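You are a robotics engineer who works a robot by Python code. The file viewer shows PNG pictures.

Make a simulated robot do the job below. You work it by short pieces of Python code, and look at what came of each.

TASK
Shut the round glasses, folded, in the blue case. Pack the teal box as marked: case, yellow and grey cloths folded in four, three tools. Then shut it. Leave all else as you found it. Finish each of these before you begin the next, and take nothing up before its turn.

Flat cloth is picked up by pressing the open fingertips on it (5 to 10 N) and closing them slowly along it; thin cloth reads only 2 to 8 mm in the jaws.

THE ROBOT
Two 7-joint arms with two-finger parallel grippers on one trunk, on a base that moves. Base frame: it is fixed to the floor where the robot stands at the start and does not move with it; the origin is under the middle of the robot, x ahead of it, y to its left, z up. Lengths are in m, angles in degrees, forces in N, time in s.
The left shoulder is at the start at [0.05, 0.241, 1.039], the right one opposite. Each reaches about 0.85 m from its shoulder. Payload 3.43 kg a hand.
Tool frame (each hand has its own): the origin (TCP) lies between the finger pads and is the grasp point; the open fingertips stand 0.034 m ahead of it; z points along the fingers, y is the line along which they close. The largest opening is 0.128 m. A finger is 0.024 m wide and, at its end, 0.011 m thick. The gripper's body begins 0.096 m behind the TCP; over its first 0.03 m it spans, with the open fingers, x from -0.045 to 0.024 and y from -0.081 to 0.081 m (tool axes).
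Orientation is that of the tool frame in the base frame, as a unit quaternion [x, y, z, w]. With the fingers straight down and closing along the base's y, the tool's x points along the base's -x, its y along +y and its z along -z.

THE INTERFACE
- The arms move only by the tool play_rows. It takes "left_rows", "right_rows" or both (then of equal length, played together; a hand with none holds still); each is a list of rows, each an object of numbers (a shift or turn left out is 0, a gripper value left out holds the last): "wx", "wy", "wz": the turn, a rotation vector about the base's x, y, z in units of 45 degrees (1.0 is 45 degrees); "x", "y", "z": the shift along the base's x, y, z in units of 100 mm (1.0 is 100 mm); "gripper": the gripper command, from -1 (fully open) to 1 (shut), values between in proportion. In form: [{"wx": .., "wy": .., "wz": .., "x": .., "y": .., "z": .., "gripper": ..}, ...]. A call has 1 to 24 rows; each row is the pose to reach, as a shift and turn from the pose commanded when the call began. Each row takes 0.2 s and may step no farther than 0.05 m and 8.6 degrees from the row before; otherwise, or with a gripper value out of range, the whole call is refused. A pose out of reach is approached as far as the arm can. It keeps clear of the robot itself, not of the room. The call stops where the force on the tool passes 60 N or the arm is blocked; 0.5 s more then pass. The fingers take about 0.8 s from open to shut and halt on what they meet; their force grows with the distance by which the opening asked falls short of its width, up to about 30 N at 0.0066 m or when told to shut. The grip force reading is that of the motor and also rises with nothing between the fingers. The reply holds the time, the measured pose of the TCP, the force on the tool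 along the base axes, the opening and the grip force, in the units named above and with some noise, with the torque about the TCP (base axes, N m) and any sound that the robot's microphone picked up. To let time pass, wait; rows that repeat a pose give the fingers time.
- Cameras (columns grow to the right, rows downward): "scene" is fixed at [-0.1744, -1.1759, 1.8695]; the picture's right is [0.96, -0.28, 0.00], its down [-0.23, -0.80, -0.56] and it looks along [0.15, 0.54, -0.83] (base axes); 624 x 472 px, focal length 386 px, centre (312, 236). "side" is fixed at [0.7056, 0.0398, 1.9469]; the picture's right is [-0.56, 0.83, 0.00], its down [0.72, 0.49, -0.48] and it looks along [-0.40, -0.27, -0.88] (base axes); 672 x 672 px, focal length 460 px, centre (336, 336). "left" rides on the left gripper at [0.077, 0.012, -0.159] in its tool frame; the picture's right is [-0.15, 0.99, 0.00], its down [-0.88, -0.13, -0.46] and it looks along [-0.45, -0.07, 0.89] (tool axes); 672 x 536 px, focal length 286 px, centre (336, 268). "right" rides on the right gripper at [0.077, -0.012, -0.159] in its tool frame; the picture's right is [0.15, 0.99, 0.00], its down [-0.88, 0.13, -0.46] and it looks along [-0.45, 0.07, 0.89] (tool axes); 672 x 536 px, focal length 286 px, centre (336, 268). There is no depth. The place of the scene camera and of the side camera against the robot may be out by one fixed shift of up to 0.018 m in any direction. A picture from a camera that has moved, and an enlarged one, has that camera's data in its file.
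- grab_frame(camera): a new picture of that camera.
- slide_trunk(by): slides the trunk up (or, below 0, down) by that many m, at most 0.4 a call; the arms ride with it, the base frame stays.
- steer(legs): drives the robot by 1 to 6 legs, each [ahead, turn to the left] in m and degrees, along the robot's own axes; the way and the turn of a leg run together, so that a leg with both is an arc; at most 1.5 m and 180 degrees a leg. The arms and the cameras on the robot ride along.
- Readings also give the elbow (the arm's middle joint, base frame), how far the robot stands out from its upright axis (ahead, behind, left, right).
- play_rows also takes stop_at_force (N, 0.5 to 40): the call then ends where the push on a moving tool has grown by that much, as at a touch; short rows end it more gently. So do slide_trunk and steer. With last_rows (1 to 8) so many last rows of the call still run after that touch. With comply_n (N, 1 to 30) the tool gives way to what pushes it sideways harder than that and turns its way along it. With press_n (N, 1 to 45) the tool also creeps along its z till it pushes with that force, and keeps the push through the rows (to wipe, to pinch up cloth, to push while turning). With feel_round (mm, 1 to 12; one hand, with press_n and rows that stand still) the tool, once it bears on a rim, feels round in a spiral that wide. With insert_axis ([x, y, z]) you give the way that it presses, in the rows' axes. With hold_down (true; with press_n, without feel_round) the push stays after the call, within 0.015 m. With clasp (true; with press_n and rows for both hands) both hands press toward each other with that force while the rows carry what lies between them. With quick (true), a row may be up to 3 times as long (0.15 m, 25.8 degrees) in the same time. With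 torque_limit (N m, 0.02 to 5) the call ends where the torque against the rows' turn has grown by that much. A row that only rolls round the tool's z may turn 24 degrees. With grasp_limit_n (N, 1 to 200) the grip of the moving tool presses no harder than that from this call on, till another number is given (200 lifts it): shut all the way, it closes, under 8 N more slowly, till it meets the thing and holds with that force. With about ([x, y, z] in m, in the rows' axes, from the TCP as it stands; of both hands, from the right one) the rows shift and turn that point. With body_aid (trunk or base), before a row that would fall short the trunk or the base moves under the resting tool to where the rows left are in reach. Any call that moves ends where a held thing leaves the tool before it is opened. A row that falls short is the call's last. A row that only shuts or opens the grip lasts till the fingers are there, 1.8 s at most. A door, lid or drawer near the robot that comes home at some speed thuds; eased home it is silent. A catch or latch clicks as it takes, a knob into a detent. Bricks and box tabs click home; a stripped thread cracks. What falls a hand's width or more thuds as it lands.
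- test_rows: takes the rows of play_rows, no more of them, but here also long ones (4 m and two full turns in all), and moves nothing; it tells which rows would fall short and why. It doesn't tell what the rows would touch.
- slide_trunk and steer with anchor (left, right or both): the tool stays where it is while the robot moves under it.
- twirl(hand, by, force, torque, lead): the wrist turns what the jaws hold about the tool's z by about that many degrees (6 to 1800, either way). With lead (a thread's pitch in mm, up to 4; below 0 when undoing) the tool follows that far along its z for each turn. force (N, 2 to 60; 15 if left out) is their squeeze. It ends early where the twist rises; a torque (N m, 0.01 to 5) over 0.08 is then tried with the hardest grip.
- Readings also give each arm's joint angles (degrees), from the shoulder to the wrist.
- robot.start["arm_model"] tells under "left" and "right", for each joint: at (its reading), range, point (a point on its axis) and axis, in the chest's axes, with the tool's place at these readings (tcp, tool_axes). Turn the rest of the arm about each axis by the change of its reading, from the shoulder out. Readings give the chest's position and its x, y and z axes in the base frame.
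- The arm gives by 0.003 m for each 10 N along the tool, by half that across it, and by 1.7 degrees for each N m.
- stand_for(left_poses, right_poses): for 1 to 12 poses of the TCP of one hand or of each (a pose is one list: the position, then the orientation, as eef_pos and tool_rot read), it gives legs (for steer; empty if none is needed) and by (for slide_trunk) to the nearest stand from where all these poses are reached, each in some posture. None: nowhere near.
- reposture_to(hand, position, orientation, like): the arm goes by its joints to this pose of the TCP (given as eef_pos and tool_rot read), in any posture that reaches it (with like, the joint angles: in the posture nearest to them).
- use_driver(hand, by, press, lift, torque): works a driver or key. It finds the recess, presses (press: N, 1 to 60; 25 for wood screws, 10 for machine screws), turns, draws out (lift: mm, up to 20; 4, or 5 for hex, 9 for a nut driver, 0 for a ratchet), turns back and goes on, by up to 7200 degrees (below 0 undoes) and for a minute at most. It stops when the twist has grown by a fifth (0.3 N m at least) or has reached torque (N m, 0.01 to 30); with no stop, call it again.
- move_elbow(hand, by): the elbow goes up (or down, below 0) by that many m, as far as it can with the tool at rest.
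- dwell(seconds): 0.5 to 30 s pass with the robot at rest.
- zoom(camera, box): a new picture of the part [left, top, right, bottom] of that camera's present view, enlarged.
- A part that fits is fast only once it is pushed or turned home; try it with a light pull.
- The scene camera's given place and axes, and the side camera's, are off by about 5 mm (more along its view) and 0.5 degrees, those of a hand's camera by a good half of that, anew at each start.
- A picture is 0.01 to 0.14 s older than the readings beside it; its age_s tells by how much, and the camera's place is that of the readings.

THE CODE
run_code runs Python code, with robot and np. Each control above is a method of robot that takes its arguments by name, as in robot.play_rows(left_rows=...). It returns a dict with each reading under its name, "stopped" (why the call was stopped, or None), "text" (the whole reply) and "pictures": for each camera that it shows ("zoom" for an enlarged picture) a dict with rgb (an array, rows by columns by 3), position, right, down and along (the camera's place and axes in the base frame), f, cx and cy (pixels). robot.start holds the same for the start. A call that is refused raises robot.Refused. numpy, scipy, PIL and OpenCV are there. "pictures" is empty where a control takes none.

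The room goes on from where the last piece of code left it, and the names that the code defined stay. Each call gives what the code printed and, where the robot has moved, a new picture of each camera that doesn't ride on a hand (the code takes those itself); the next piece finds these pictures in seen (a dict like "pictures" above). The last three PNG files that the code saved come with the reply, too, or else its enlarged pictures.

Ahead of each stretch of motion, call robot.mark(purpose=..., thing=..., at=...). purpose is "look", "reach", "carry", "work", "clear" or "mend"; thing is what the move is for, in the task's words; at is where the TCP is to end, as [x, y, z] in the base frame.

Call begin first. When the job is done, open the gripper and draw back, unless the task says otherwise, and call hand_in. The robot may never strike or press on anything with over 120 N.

Request:
begin()

```text
The code runs in /workdir/runs/start0.
t: 0.0
left_eef_pos: [0.4129, 0.1547, 1.0517]
left_tool_rot: [-0.002, 1.0, 0.0, -0.001]
left_force: [0.0, 0.0, 0.0]
left_ft_torque: [0.0, 0.0, 0.0]
left_width: 0.128
left_grip_force: 0.0
left_joint angles: [136.6, 33.0, -107.0, 93.2, -51.2, 98.3, -122.7]
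left_elbow: [0.24, 0.394, 1.232]
right_eef_pos: [0.4122, -0.1555, 0.9787]
right_tool_rot: [0.0, 1.0, 0.0, 0.0]
right_force: [0.0, 0.0, 0.0]
right_ft_torque: [0.0, 0.0, 0.0]
right_width: 0.128
right_grip_force: 0.1
right_joint angles: [119.3, 38.3, -94.3, 103.0, -64.5, 98.2, -114.3]
right_elbow: [0.274, -0.418, 1.163]
trunk travel left (down, up): [-0.211, 0.19]
robot x, y, heading: [-0.0027, -0.0005, -0.1]
stands out: [0.46, 0.28, 0.46, 0.48]
chest position: [-0.0, -0.0, 1.0395]
chest axes: [[1.0, 0.0, 0.0], [0.0, 1.0, 0.0], [0.0, 0.0, 1.0]]
at 0 s; pictures: scene, side
```

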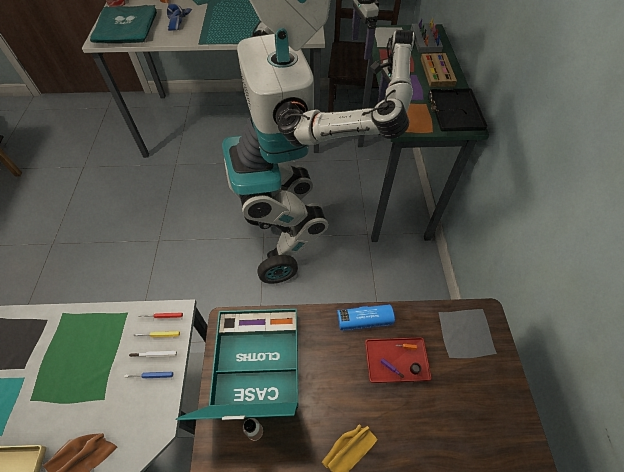

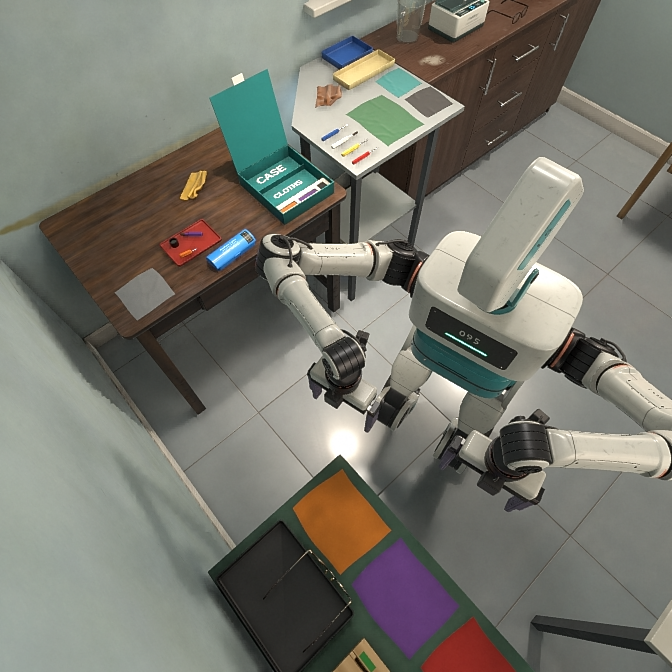

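```python
import numpy as np
from PIL import Image
print(robot.start.keys())
print({k:(v if k not in('pictures','text') else None) for k,v in robot.start.items()})
for k,v in robot.start['pictures'].items():
    print(k,{a:b for a,b in v.items() if a!='rgb'})
def save(p,name):
    Image.fromarray(np.asarray(p['rgb']).astype('uint8')).save(name)
r=robot.zoom(camera='scene',box=[190,290,320,440]); print(r['text']); save(r['pictures']['zoom'],'a.png')
r=robot.zoom(camera='scene',box=[320,290,500,440]); save(r['pictures']['zoom'],'b.png')
r=robot.zoom(camera='side',box=[190,50,370,230]); save(r['pictures']['zoom'],'c.png')
```

```text
dict_keys(['stopped', 'text', 't', 'left_eef_pos', 'left_tool_rot', 'left_force', 'left_ft_torque', 'left_width', 'left_grip_force', 'left_joint angles', 'left_elbow', 'right_eef_pos', 'right_tool_rot', 'right_force', 'right_ft_torque', 'right_width', 'right_grip_force', 'right_joint angles', 'right_elbow', 'trunk travel left (down, up)', 'robot x, y, heading', 'stands out', 'chest position', 'chest axes', 'pictures', 'arm_model'])
{'stopped': None, 'text': None, 't': 0.0, 'left_eef_pos': [0.4129, 0.1547, 1.0517], 'left_tool_rot': [-0.002, 1.0, 0.0, -0.001], 'left_force': [0.0, 0.0, 0.0], 'left_ft_torque': [0.0, 0.0, 0.0], 'left_width': 0.128, 'left_grip_force': 0.0, 'left_joint angles': [136.6, 33.0, -107.0, 93.2, -51.2, 98.3, -122.7], 'left_elbow': [0.24, 0.394, 1.232], 'right_eef_pos': [0.4122, -0.1555, 0.9787], 'right_tool_rot': [0.0, 1.0, 0.0, 0.0], 'right_force': [0.0, 0.0, 0.0], 'right_ft_torque': [0.0, 0.0, 0.0], 'right_width': 0.128, 'right_grip_force': 0.1, 'right_joint angles': [119.3, 38.3, -94.3, 103.0, -64.5, 98.2, -114.3], 'right_elbow': [0.274, -0.418, 1.163], 'trunk travel left (down, up)': [-0.211, 0.19], 'robot x, y, heading':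 [-0.0027, -0.0005, -0.1], 'stands out': [0.46, 0.28, 0.46, 0.48], 'chest position': [-0.0, -0.0, 1.0395], 'chest axes': [[1.0, 0.0, 0.0], [0.0, 1.0, 0.0], [0.0, 0.0, 1.0]], 'pictures': None, 'arm_model': {'left': {'at': [136.64, 33.05, -106.98, 93.2, -51.23, 98.3, -122.72], 'range': [[-66.0, 170.0], [-23.0, 147.0], [-147.0, 147.0], [2.0, 144.0], [-164.0, 164.0], [-115.0, 115.0], [-172.0, 172.0]], 'point': [[0.05, 0.1768, 0.0], [0.05, 0.2412, 0.0], [0.1035, 0.2919, 0.0567], [0.2398, 0.3942, 0.1925], [0.3035, 0.3244, 0.2187], [0.4132, 0.1549, 0.2482], [0.4131, 0.1549, 0.1932]], 'axis': [[0.0, -1.0, 0.0], [-0.7271, 0.0, 0.6866], [-0.5755, -0.5453, -0.6094], [0.586, 0.2449, -0.7724], [-0.5375, 0.8308, -0.1444], [0.8397, 0.543, -0.0014], [0.0012, 0.0007, 1.0]], 'slides': [False, False, False, False, False, False, False], 'tcp': [0.4129, 0.1547, 0.0122], 'tool_axes': [[-1.0, -0.0029, 0.0012], [-0.0029, 1.0, -0.0007], [-0.0012, -0.0007, -1.0]]}, 'right': {'at': [119.25, 38.31, -94.34, 102.99, -64.48, 98.21, -114.33], 'range': [[-66.0, 170.0], [-23.0, 147.0], [-147.0, 147.0], [2.0, 144.0], [-164.0, 164.0], [-115.0, 115.0], [-172.0, 172.0]], 'point': [[0.05, -0.1767, 0.0], [0.05, -0.2411, 0.0], [0.1137, -0.2988, 0.0357], [0.2738, -0.4177, 0.1236], [0.3288, -0.3397, 0.1459], [0.412, -0.1557, 0.1752], [0.412, -0.1557, 0.1202]], 'axis': [[0.0, -1.0, 0.0], [0.4886, 0.0, -0.8725], [0.6846, -0.6199, 0.3834], [-0.4463, 0.0594, 0.8929], [0.4076, 0.9018, 0.1437], [-0.9112, 0.4119, -0.0003], [0.0007, 0.0008, -1.0]], 'slides': [False, False, False, False, False, False, False], 'tcp': [0.4121, -0.1555, -0.0608], 'tool_axes': [[-1.0, 0.0, -0.0007], [0.0, 1.0, 0.0008], [0.0007, 0.0008, -1.0]]}}}
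scene {'position': array([-0.1744, -1.1759,  1.8695]), 'right': array([ 0.9613, -0.2756,  0.    ]), 'down': array([-0.2284, -0.7968, -0.5594]), 'along': array([ 0.1542,  0.5378, -0.8289]), 'f': 385.7, 'cx': 312.0, 'cy': 236.0, 'age_s': 0.053}
right {'position': array([ 0.3352, -0.1673,  1.1382]), 'right': array([-1.460e-01,  9.893e-01,  4.000e-04]), 'down': array([0.8808, 0.1298, 0.4554]), 'along': array([ 0.4504,  0.0668, -0.8903]), 'f': 285.7, 'cx': 336.0, 'cy': 268.0, 'age_s': 0.038}
left {'position': array([0.3355, 0.1657, 1.2105]), 'right': array([ 0.1439,  0.9895, -0.0016]), 'down': array([ 0.8821, -0.1275,  0.4535]), 'along': array([ 0.4486, -0.0667, -0.8912]), 'f': 285.7, 'cx': 336.0, 'cy': 268.0, 'age_s': 0.052}
side {'position': array([0.7056, 0.0398, 1.9469]), 'right': array([-0.5636,  0.826 ,  0.    ]), 'down': array([ 0.7232,  0.4935, -0.4832]), 'along': array([-0.3992, -0.2724, -0.8755]), 'f': 459.9, 'cx': 336.0, 'cy': 336.0, 'age_s': 0.04}
3.15 times; it has an f, cx and cy of its own
at 0 s; pictures: a.png, b.png, c.png
```

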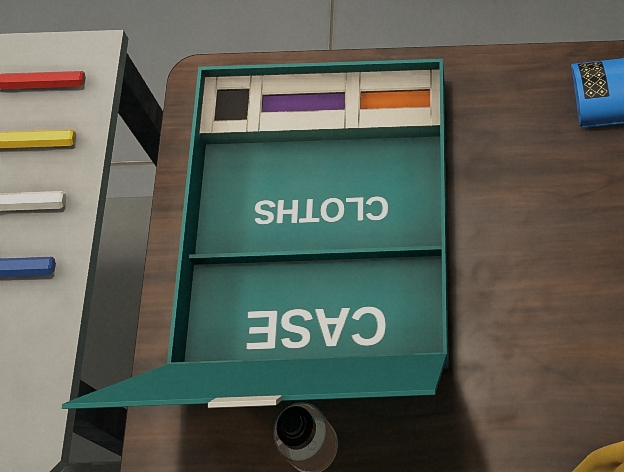

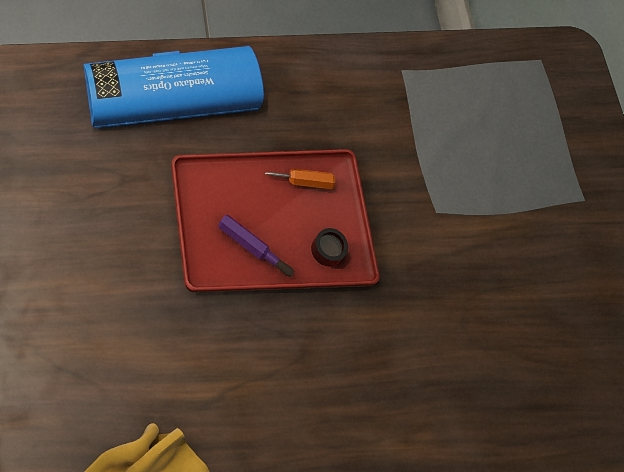

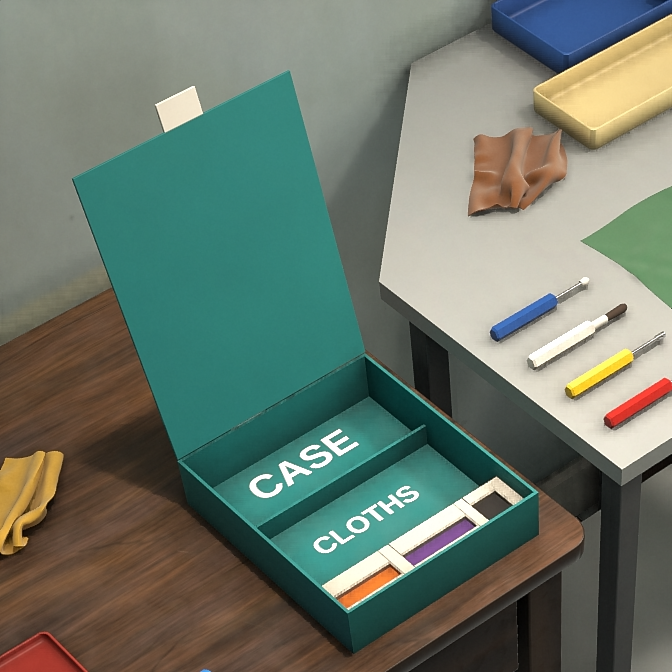

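```python
r=robot.zoom(camera='side',box=[200,510,370,672]); save(r['pictures']['zoom'],'a.png')
r=robot.zoom(camera='side',box=[440,0,560,100]); save(r['pictures']['zoom'],'b.png')
r=robot.zoom(camera='side',box=[100,150,280,330]); save(r['pictures']['zoom'],'c.png')
```

```text
at 0 s; pictures: a.png, b.png, c.png
```

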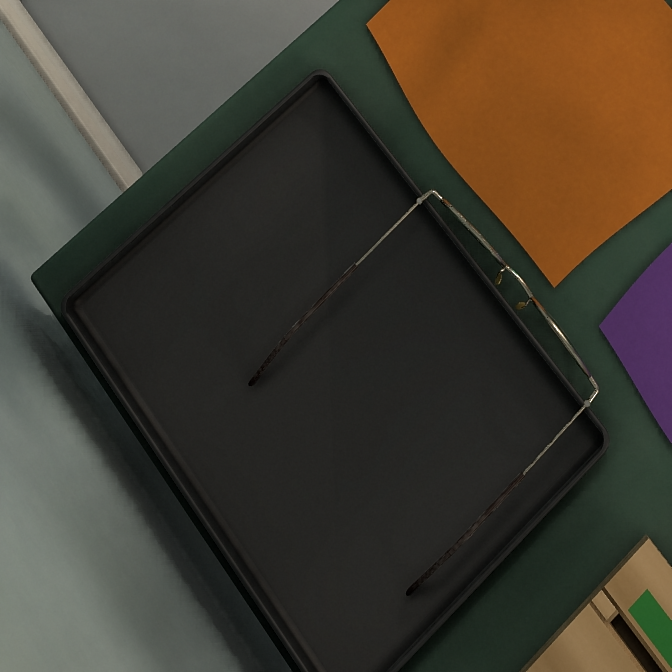

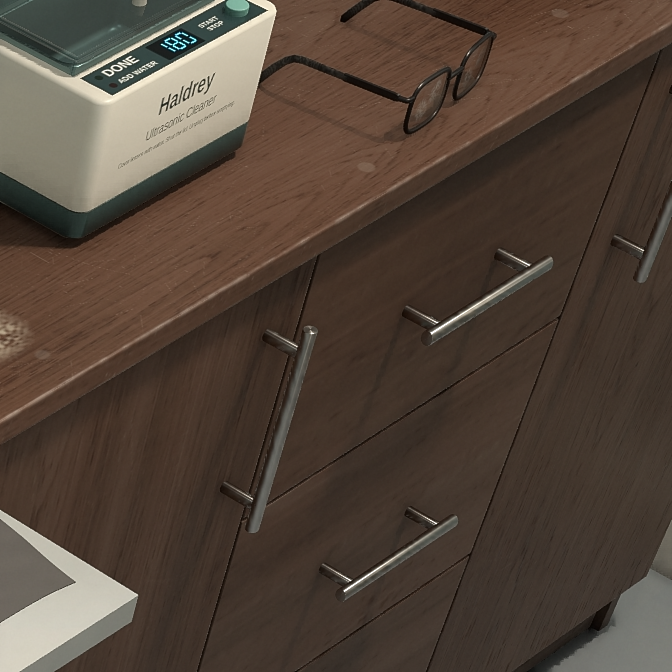

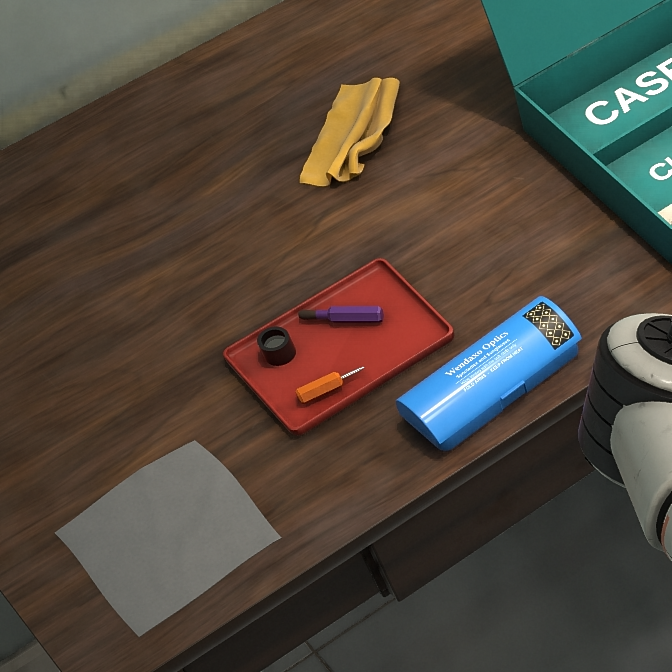

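```python
r=robot.zoom(camera='scene',box=[350,0,510,150]); save(r['pictures']['zoom'],'a.png')
r=robot.grab_frame(camera='right'); save(r['pictures']['right'],'b.png')
r=robot.grab_frame(camera='left'); save(r['pictures']['left'],'c.png')
```

```text
at 0 s; pictures: a.png, b.png, c.png
```

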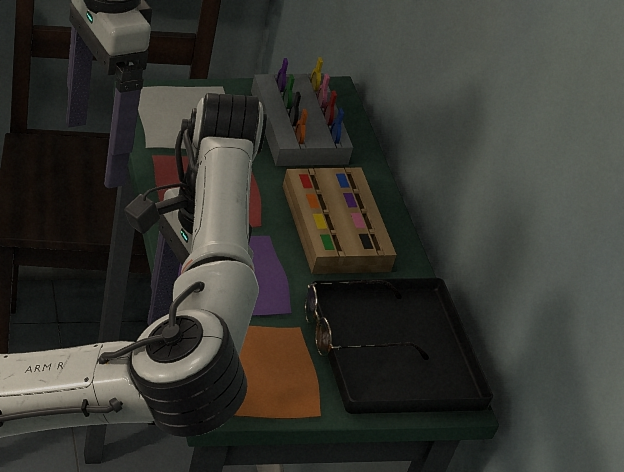

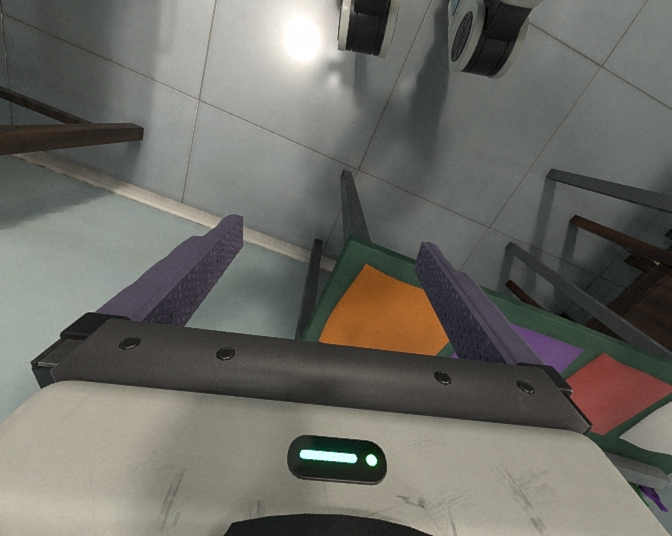

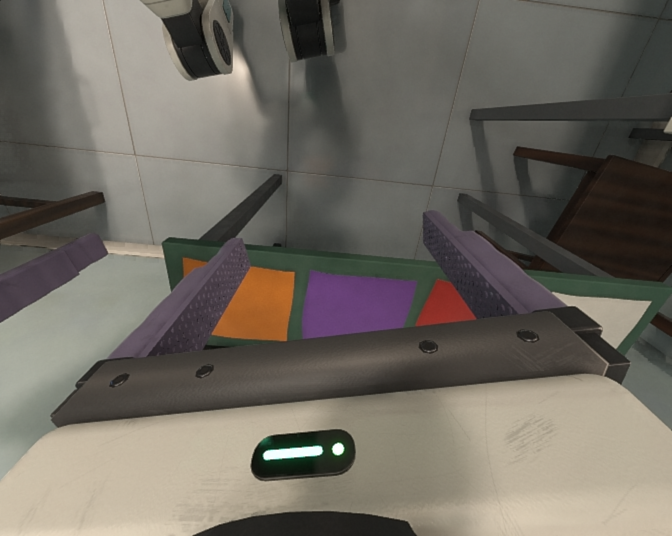

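```python
r=robot.zoom(camera='scene',box=[415,75,495,140]); save(r['pictures']['zoom'],'a.png'); zA=r['pictures']['zoom']
r=robot.zoom(camera='scene',box=[325,290,405,345]); save(r['pictures']['zoom'],'b.png'); zB=r['pictures']['zoom']
r=robot.zoom(camera='side',box=[190,210,275,285]); save(r['pictures']['zoom'],'c.png'); zC=r['pictures']['zoom']
for z in (zA,zB,zC): print({a:b for a,b in z.items() if a!='rgb'}, z['rgb'].shape)
```

```text
{'position': array([-0.1744, -1.1759,  1.8695]), 'right': array([ 0.9613, -0.2756,  0.    ]), 'down': array([-0.2284, -0.7968, -0.5594]), 'along': array([ 0.1542,  0.5378, -0.8289]), 'f': 2800.6, 'cx': -726.4, 'cy': 1169.1, 'age_s': 0.053} (472, 624, 3)
{'position': array([-0.1744, -1.1759,  1.8695]), 'right': array([ 0.9613, -0.2756,  0.    ]), 'down': array([-0.2284, -0.7968, -0.5594]), 'along': array([ 0.1542,  0.5378, -0.8289]), 'f': 3008.3, 'cx': -101.4, 'cy': -399.7, 'age_s': 0.053} (472, 624, 3)
{'position': array([0.7056, 0.0398, 1.9469]), 'right': array([-0.5636,  0.826 ,  0.    ]), 'down': array([ 0.7232,  0.4935, -0.4832]), 'along': array([-0.3992, -0.2724, -0.8755]), 'f': 3635.5, 'cx': 1154.3, 'cy': 1035.7, 'age_s': 0.04} (672, 672, 3)
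at 0 s; pictures: a.png, b.png, c.png
```

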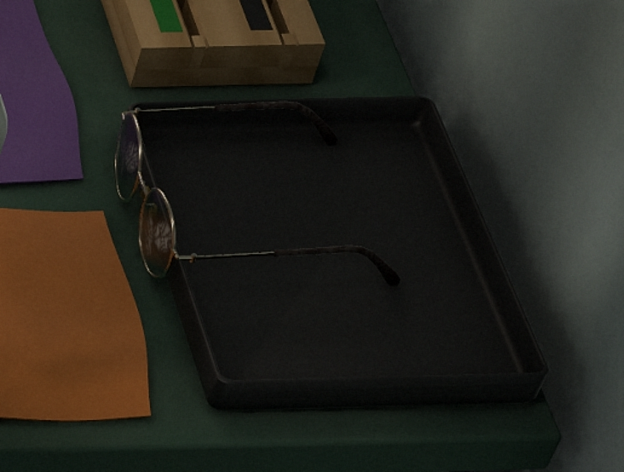

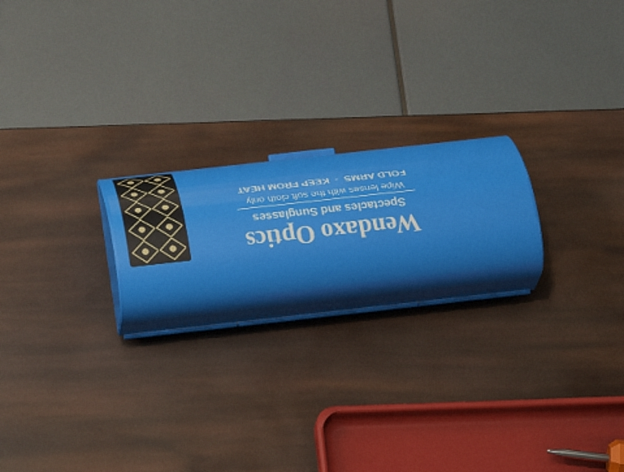

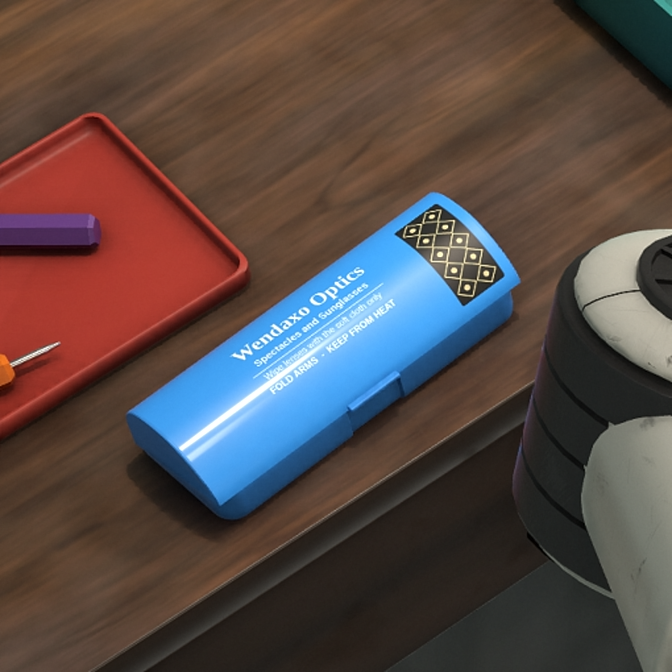

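```python
import cv2
from scipy.spatial.transform import Rotation as Rot
S0=robot.start['pictures']['scene']; D0=robot.start['pictures']['side']
def ray(p,u,v):
    d=np.array(p['along'])+np.array(p['right'])*(u-p['cx'])/p['f']+np.array(p['down'])*(v-p['cy'])/p['f']
    return np.array(p['position'],float), d/np.linalg.norm(d)
def onz(p,u,v,z):
    o,d=ray(p,u,v); return o+d*(z-o[2])/d[2]
def tri(*obs):
    A=np.zeros((3,3)); b=np.zeros(3); rs=[]
    for p,u,v in obs:
        o,d=ray(p,u,v); M=np.eye(3)-np.outer(d,d); A+=M; b+=M@o; rs.append((o,M))
    X=np.linalg.solve(A,b)
    return X, [float(np.linalg.norm(M@(X-o))) for o,M in rs]
def proj(p,X):
    X=np.asarray(X,float); q=X-np.array(p['position'])
    z=q@np.array(p['along'])
    return np.stack([p['cx']+p['f']*(q@np.array(p['right']))/z, p['cy']+p['f']*(q@np.array(p['down']))/z],-1)
def Z(cam,box):
    return robot.zoom(camera=cam,box=box)['pictures']['zoom']
np.set_printoptions(precision=4,suppress=True)
z1=Z('scene',[190,290,320,440]); z2=Z('scene',[320,290,500,440]); z3=Z('side',[190,50,370,230]); z4=Z('side',[100,150,280,330]); z5=Z('side',[200,510,370,672])
print('box front-left top', tri((z1,199,66),(z3,539,492)))
print('box front-right top', tri((z1,443,59),(z3,353,613)))
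print('box lid corner', tri((z1,63,407),(z3,290,71)))
print('box lid corner2', tri((z1,435,393),(z3,74,178)))
print('box back-left', tri((z1,168,364),(z3,366,353)))
print('box back-right', tri((z1,447,354),(z3,179,460)))
print('grey c1', tri((z2,402,70),(z4,281,539)))
print('grey c2', tri((z2,541,60),(z4,140,636)))
print('grey c3', tri((z2,585,201),(z4,55,533)))
print('grey c4', tri((z2,436,212),(z4,195,441)))
print('orange tip', tri((z2,265,174),(z4,364,368)))
print('brush tip', tri((z2,293,274),(z4,299,314)))
print('loupe top', tri((z2,331,244),(z4,274,341)))
print('glasses hinge near', tri((zA,193,258),(z5,420,201)))
print('glasses hinge far', tri((zA,137,110),(z5,587,403)))
print('glasses tip near', tri((zA,397,283),(z5,251,384)))
print('glasses tip far', tri((zA,335,143),(z5,408,594)))
print('tray corner', tri((zA,215,393),(z5,320,73)))
print('tray corner', tri((zA,545,372),(z5,64,310)))
print('green table corner', tri((zA,561,435),(z5,32,276)))
```

```text
box front-left top (array([-0.3142, -0.6652,  0.8069]), [0.002145220285111492, 0.0021452202851114494])
box front-right top (array([-0.0954, -0.719 ,  0.8057]), [0.004950551957185215, 0.0049505519571852175])
box lid corner (array([-0.3952, -0.9835,  1.054 ]), [0.002317374755400395, 0.0023173747554001167])
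box lid corner2 (array([-0.1745, -1.0384,  1.0554]), [0.0035118978997188805, 0.003511897899718905])
box back-left (array([-0.3773, -0.916 ,  0.8053]), [0.002941384953795205, 0.002941384953795024])
box back-right (array([-0.1572, -0.9711,  0.8064]), [0.003825572238470469, 0.00382557223847047])
grey c1 (array([ 0.3253, -0.8303,  0.7562]), [0.00399052903826952, 0.003990529038269288])
grey c2 (array([ 0.4593, -0.8583,  0.7574]), [0.0050712696372971966, 0.005071269637297031])
grey c3 (array([ 0.4278, -0.9925,  0.7557]), [0.005162657506324046, 0.005162657506323796])
grey c4 (array([ 0.2928, -0.9641,  0.7554]), [0.004359056864869232, 0.004359056864869109])
orange tip (array([ 0.1545, -0.891 ,  0.7641]), [0.0036830124373752335, 0.0036830124373752335])
brush tip (array([ 0.1424, -0.9806,  0.7656]), [0.004205818951891964, 0.004205818951891753])
loupe top (array([ 0.1822, -0.9681,  0.7759]), [0.003958044211848374, 0.003958044211848181])
glasses hinge near (array([ 0.6859, -0.0547,  0.8442]), [0.0024562903438078115, 0.0024562903438077677])
glasses hinge far (array([0.7136, 0.0745, 0.8468]), [0.0018103796345061973, 0.0018103796345061314])
glasses tip near (array([ 0.8093, -0.0797,  0.8189]), [0.002940294160437069, 0.0029402941604369723])
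glasses tip far (array([0.8368, 0.0459, 0.8195]), [0.002517857959882108, 0.0025178579598818867])
tray corner (array([ 0.6628, -0.1428,  0.8247]), [0.0011390941629853578, 0.0011390941629855459])
tray corner (array([ 0.8382, -0.184 ,  0.832 ]), [0.0031643249439669064, 0.0031643249439672234])
green table corner (array([ 0.8382, -0.214 ,  0.8125]), [0.003636903047946357, 0.003636903047946208])
at 0 s; pictures: 016_zoom.png, 017_zoom.png, 018_zoom.png
```

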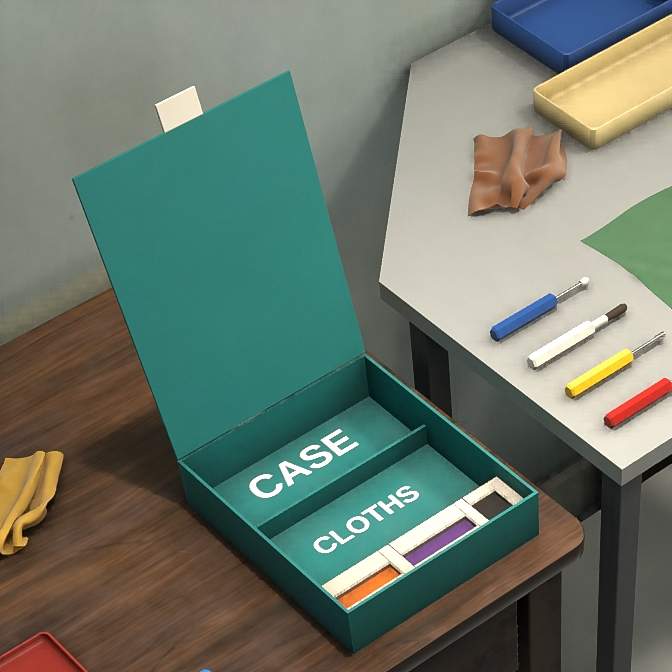

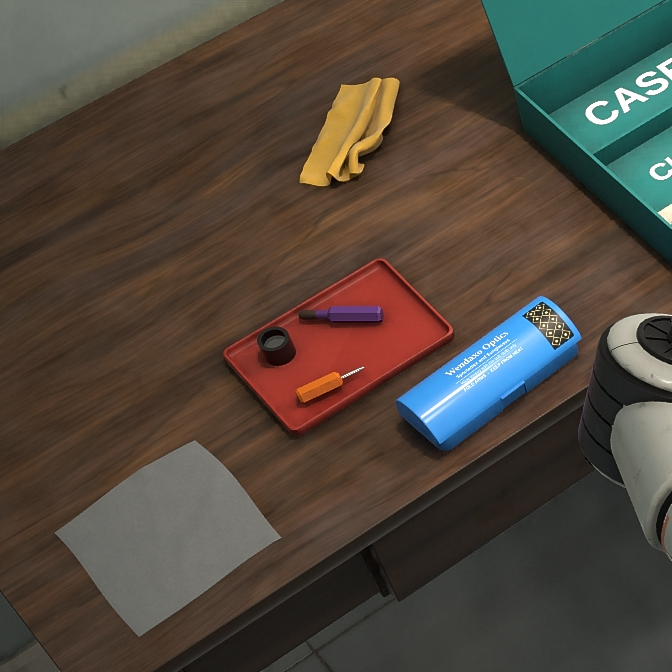

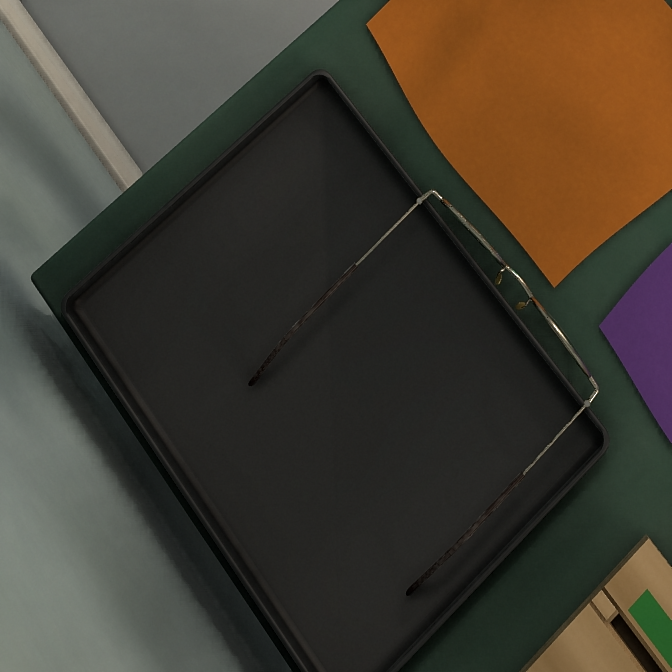

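```python
def ortho(p,z,x0,x1,y0,y1,res=0.002,T=None,grid=0.1):
    # picture: up = +X, left = +Y of frame T (4x4 frame->base)
    xs=np.arange(x1,x0,-res); ys=np.arange(y1,y0,-res)
    XX,YY=np.meshgrid(xs,ys,indexing='ij')
    P=np.stack([XX,YY,np.full_like(XX,z)],-1)
    if T is not None: P=P@T[:3,:3].T+T[:3,3]
    uv=proj(p,P).astype(np.float32)
    im=cv2.remap(np.ascontiguousarray(np.asarray(p['rgb']).astype('uint8')),uv[...,0]-0.5,uv[...,1]-0.5,cv2.INTER_CUBIC)
    if grid:
        ov=im.copy()
        for gx in np.arange(np.ceil(x0/grid)*grid,x1,grid):
            r=int(round((x1-gx)/res)); cv2.line(ov,(0,r),(im.shape[1],r),(255,255,0),1)
        for gy in np.arange(np.ceil(y0/grid)*grid,y1,grid):
            c=int(round((y1-gy)/res)); cv2.line(ov,(c,0),(c,im.shape[0]),(255,255,0),1)
        im=cv2.addWeighted(ov,0.25,im,0.75,0)
        for gx in np.arange(np.ceil(x0/grid)*grid,x1,grid):
            r=int(round((x1-gx)/res)); cv2.putText(im,'%.2f'%gx,(2,r-2),0,0.35,(255,255,255),1)
        for gy in np.arange(np.ceil(y0/grid)*grid,y1,grid):
            c=int(round((y1-gy)/res)); cv2.putText(im,'%.2f'%gy,(c+2,10),0,0.35,(255,255,255),1)
    return im
def sv(im,name): Image.fromarray(im).save(name)
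sv(ortho(D0,0.755,-0.9,1.1,-1.6,0.8,0.0025,grid=0.2),'a.png')
sv(ortho(S0,0.0,-0.9,1.1,-1.0,1.0,0.0025,grid=0.2),'b.png')
sv(ortho(D0,0.812,0.3,1.0,-0.4,0.4,0.001),'c.png')
```

```text
at 0 s; pictures: a.png, b.png, c.png
```

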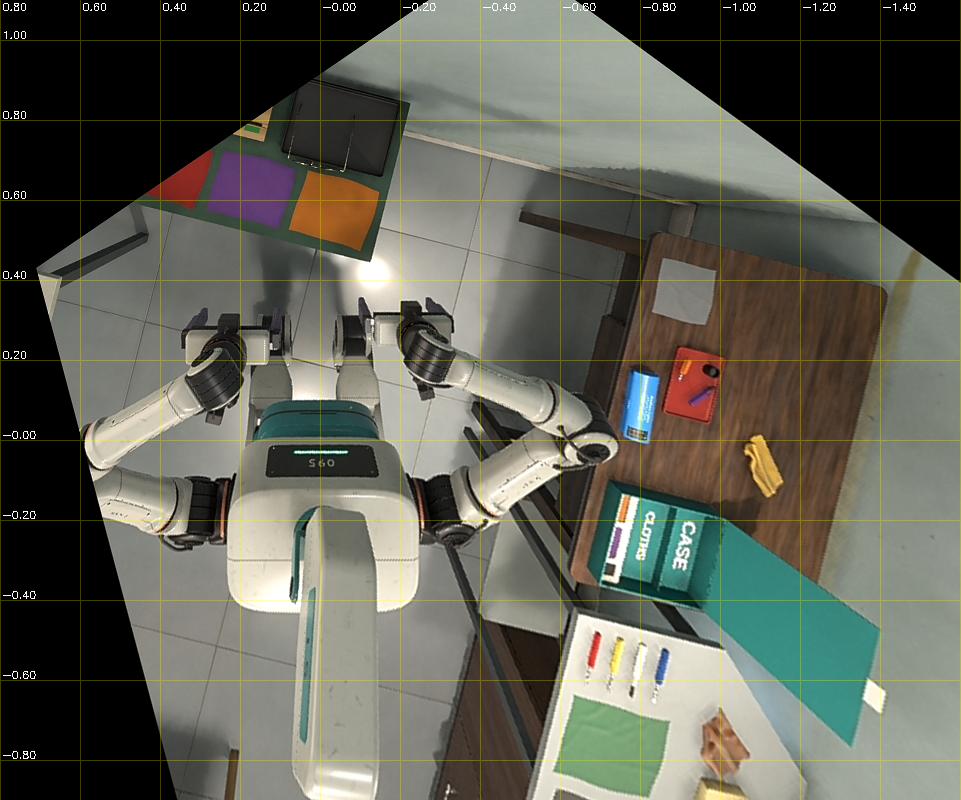

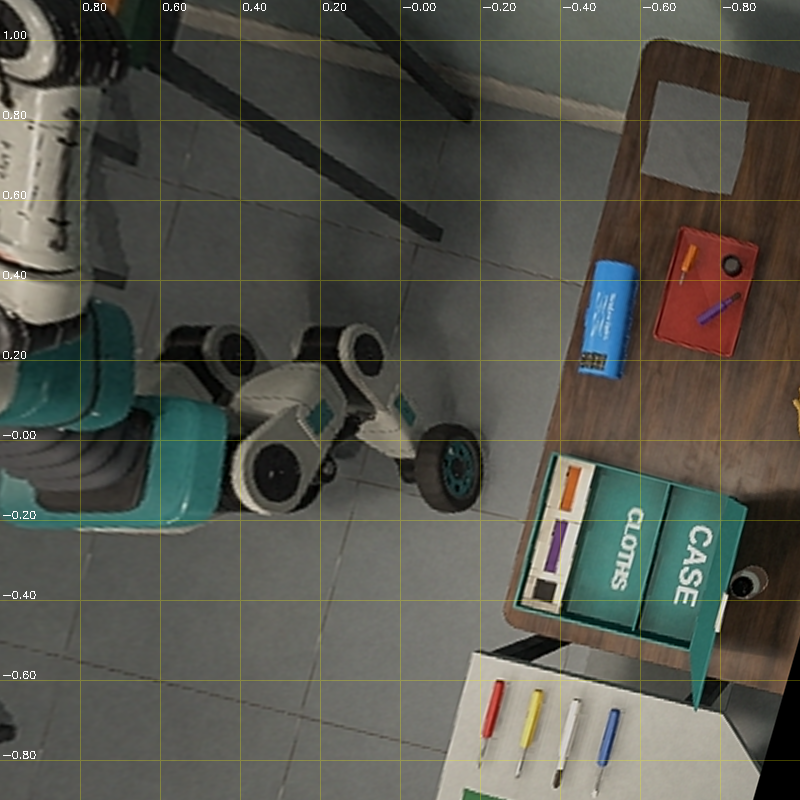

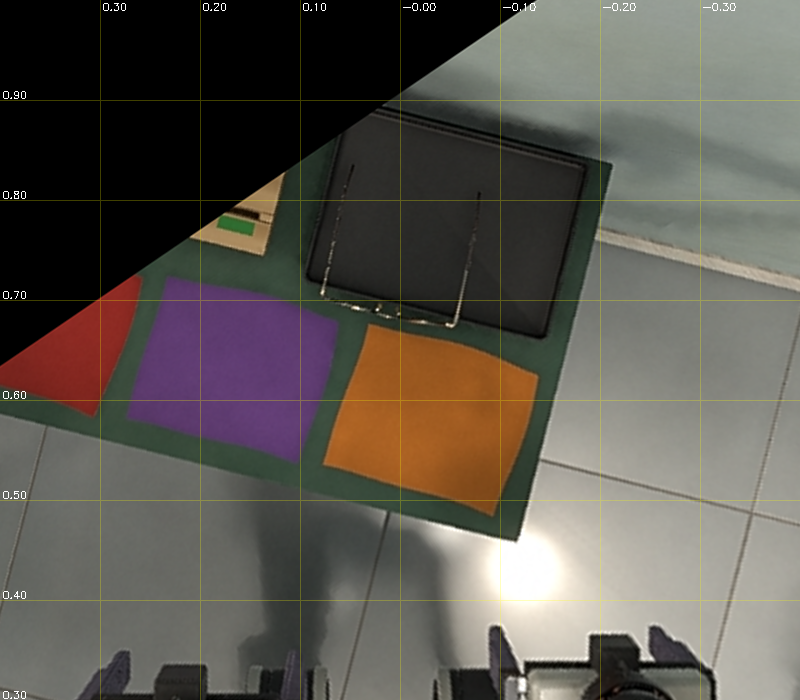

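```python
g1=Z('side',[295,545,360,620]); sv(g1['rgb'],'a.png')
g2=Z('scene',[420,83,452,117]); sv(np.clip(g2['rgb'].astype(float)*1.8,0,255).astype('uint8'),'b.png')
g3=Z('scene',[420,80,475,120]); sv(np.clip(g3['rgb'].astype(float)*1.8,0,255).astype('uint8'),'c.png')
print(g1['f'],g2['f'],g3['f'])
```

```text
4120.3 5354.1 4375.7
at 0 s; pictures: a.png, b.png, c.png
```

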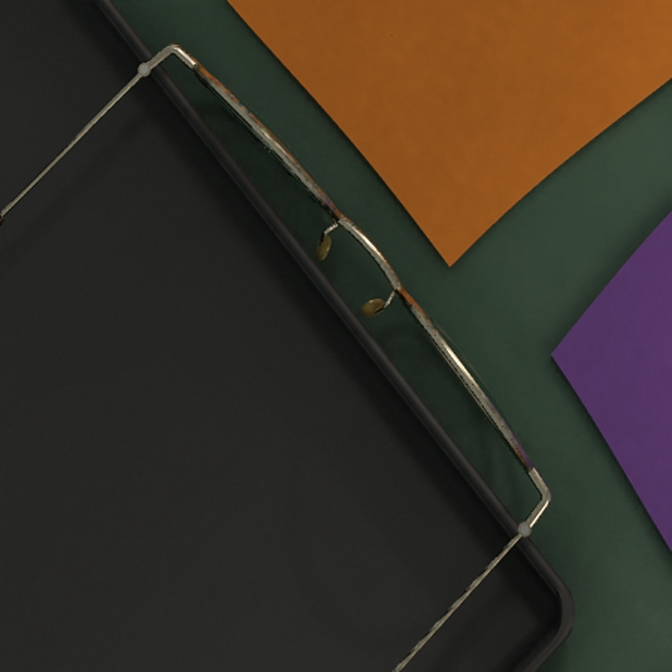

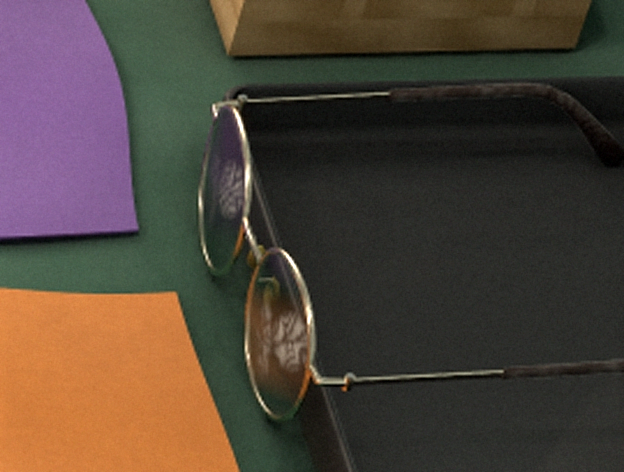

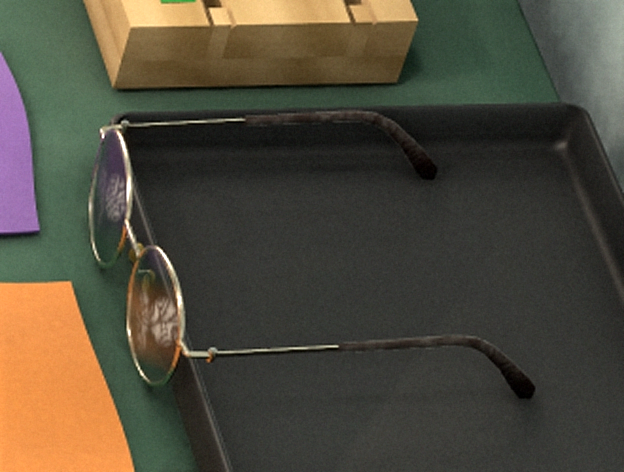

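```python
pts={'hingeN':((349,381),(144,69)),'hingeF':((242,100),(524,529)),'cornerN':((317,381),(175,47)),'cornerF':((214,108),(548,495)),
'bridgeN':((258,260),(342,221)),'bridgeF':((245,219),(398,289)),'sleeveN':((504,372),(2,217))}
G={}
for k,(a,b) in pts.items():
    X,e=tri((g2,*a),(g1,*b)); G[k]=X; print(k,X,np.round(e,4))
print(np.linalg.norm(G['hingeN']-G['hingeF']),np.linalg.norm(G['cornerN']-G['cornerF']))
d=G['cornerF']-G['cornerN']; print('yaw',np.degrees(np.arctan2(d[1],d[0]))-90)
# rim plane: intersect scene rays with vertical plane through the front
def onplane(p,u,v,P0,n):
    o,d=ray(p,u,v); return o+d*((P0-o)@n)/(d@n)
w=d/np.linalg.norm(d); w[2]=0; n=np.array([w[1],-w[0],0]); Bm=(G['bridgeN']+G['bridgeF'])/2
for uv in [(279,250),(283,419),(313,340),(246,335),(228,103),(220,275),(250,170),(199,205)]:
    X=onplane(g2,*uv,Bm+0.002*n,n); print(uv,'w %.4f z %.4f'%((X-Bm)@w,X[2]))
print('case',tri((zB,98,181),(zC,521,279)),tri((zB,122,333),(zC,435,193)),tri((zB,540,287),(zC,128,413)),tri((zB,508,136),(zC,219,503)))
print('tab',tri((zB,269,156),(zC,400,378)),tri((zB,333,149),(zC,353,412)))
```

```text
hingeN [ 0.6858 -0.0551  0.8449] [0.0024 0.0024]
hingeF [0.7138 0.0745 0.8465] [0.0019 0.0019]
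cornerN [ 0.6775 -0.0517  0.8441] [0.0022 0.0022]
cornerF [0.7051 0.0753 0.8449] [0.002 0.002]
bridgeN [0.6854 0.0036 0.845 ] [0.0019 0.0019]
bridgeF [0.6899 0.0226 0.8451] [0.0021 0.0021]
sleeveN [ 0.7311 -0.0644  0.8453] [0.0027 0.0027]
0.13261010188627476 0.13000207076544168
yaw -12.263112234982671
(279, 250) w -0.0218 z 0.8569
(283, 419) w -0.0603 z 0.8260
(313, 340) w -0.0635 z 0.8567
(246, 335) w -0.0170 z 0.8229
(228, 103) w 0.0456 z 0.8596
(220, 275) w 0.0145 z 0.8208
(250, 170) w 0.0154 z 0.8577
(199, 205) w 0.0452 z 0.8235
case (array([ 0.0259, -0.7467,  0.7754]), [0.0034415034978801506, 0.003441503497880081]) (array([ 0.0131, -0.8064,  0.7773]), [0.0060292061045210555, 0.006029206104521111]) (array([ 0.1722, -0.8339,  0.7773]), [0.004737246411889822, 0.0047372464118898465]) (array([ 0.185 , -0.7732,  0.7766]), [0.0041629622074024104, 0.00416296220740255])
tab (array([ 0.0937, -0.755 ,  0.7745]), [0.003176101417096617, 0.0031761014170965875]) (array([ 0.1184, -0.7593,  0.7751]), [0.0033956087412385697, 0.0033956087412384886])
at 0 s; pictures: none, as the robot has not moved
```

```python
st=robot.start
def pose(st,h):
    return np.array(st[h+'_eef_pos'],float), Rot.from_quat(st[h+'_tool_rot'])
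def finger_pts(st,h,L=0.05):
    p,R=pose(st,h); w=st[h+'_width']/2; out=[]
    for s in(-1,1):
        q=np.array([[-.012,s*w,.034],[.012,s*w,.034],[.012,s*(w+.011),.034],[-.012,s*(w+.011),.034]])
        out.append(p+R.apply(q))
    return out
def draw(pic,polys,col=(255,0,0),closed=True,im=None,gain=1.0):
    if im is None: im=np.ascontiguousarray(np.clip(np.asarray(pic['rgb']).astype(float)*gain,0,255).astype('uint8'))
    for P in polys:
        uv=proj(pic,np.atleast_2d(P))-0.5
        if len(uv)==1: cv2.drawMarker(im,tuple(int(round(a)) for a in uv[0]),col,cv2.MARKER_CROSS,9,1)
        else: cv2.polylines(im,[np.round(uv*16).astype(np.int32)],closed,col,1,cv2.LINE_AA,4)
    return im
f1=Z('side',[300,350,400,450]); sv(draw(f1,finger_pts(st,'right'),gain=1.4),'a.png')
f2=Z('side',[430,420,550,540]); sv(draw(f2,finger_pts(st,'left'),gain=1.4),'b.png')
f3=Z('scene',[350,0,430,110]); sv(draw(f3,finger_pts(st,'left')+finger_pts(st,'right'),gain=1.8),'c.png')
```

```text
at 0 s; pictures: a.png, b.png, c.png
```

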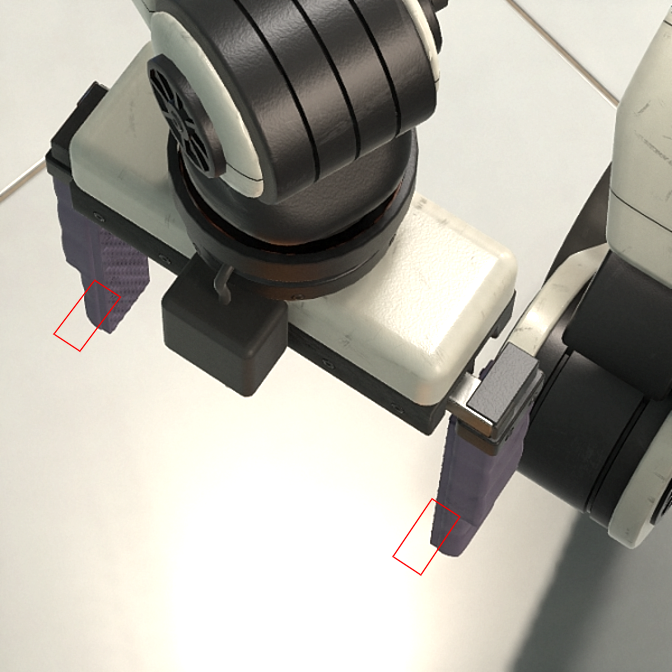

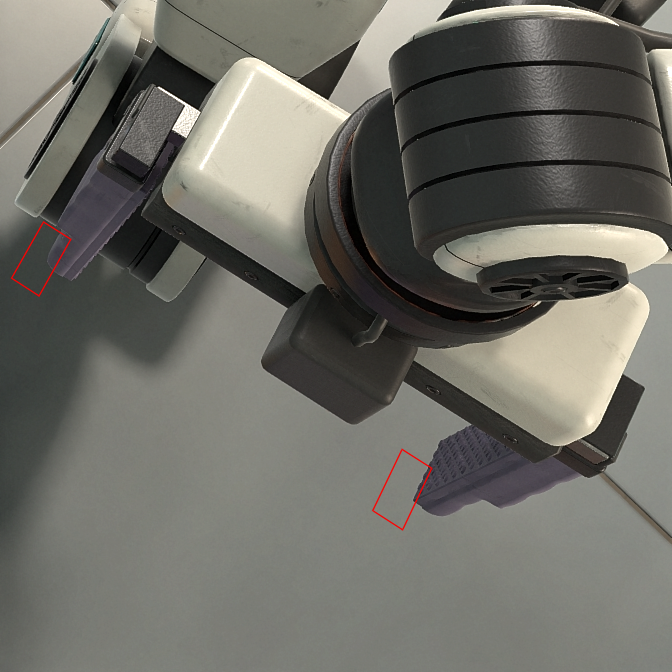

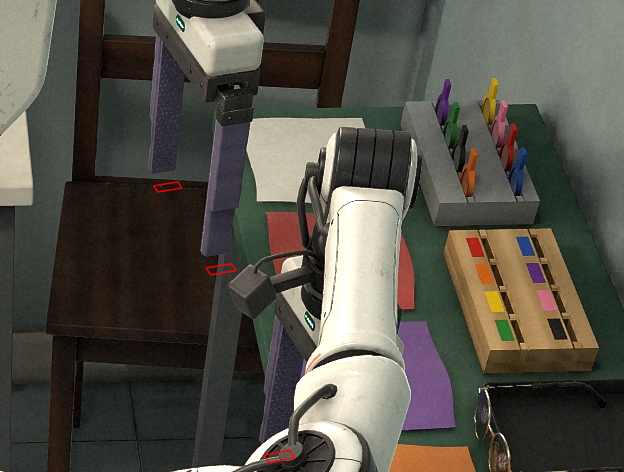

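```python
h1=Z('right',[190,180,490,330]); sv(draw(h1,finger_pts(st,'right'),gain=1.3),'a.png')
h2=Z('left',[190,180,490,330]); sv(draw(h2,finger_pts(st,'left'),gain=1.3),'b.png')
f4=Z('scene',[362,10,392,42]); sv(draw(f4,finger_pts(st,'left'),gain=2),'c.png')
print(h1['rgb'].shape,h1['f'],h1['cx'],h1['cy'])
```

```text
(536, 672, 3) 639.9 327.0 297.1
at 0 s; pictures: a.png, b.png, c.png
```

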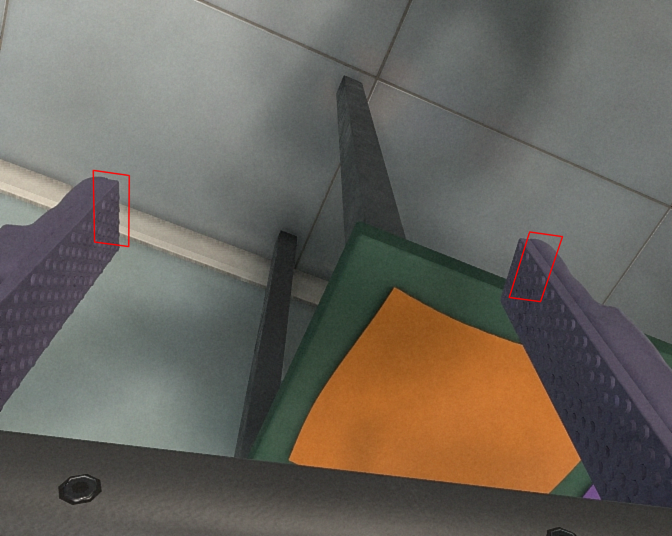

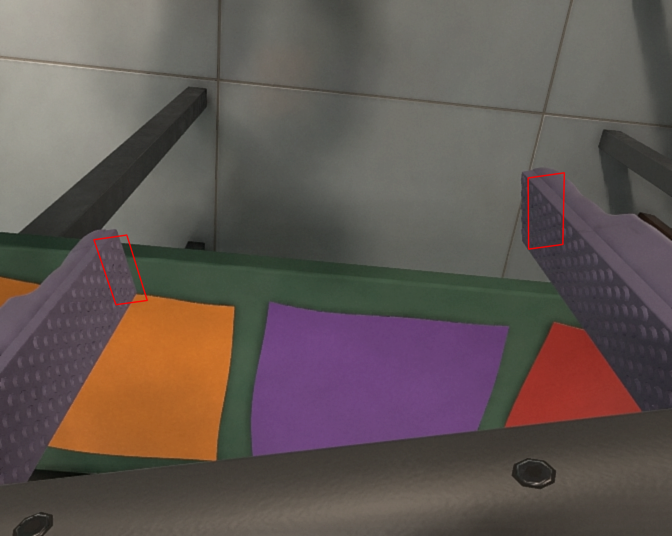

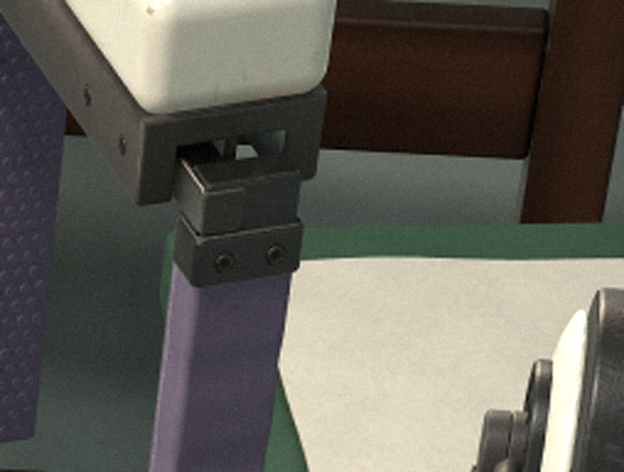

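```python
k1=Z('side',[270,440,500,670]); sv(draw(k1,[],gain=1.2),'a.png')
k2=Z('scene',[365,60,485,150]); sv(draw(k2,[],gain=1.6),'b.png')
k3=Z('side',[180,330,440,590]); sv(draw(k3,[],gain=1.0),'c.png')
```

```text
at 0 s; pictures: a.png, b.png, c.png
```

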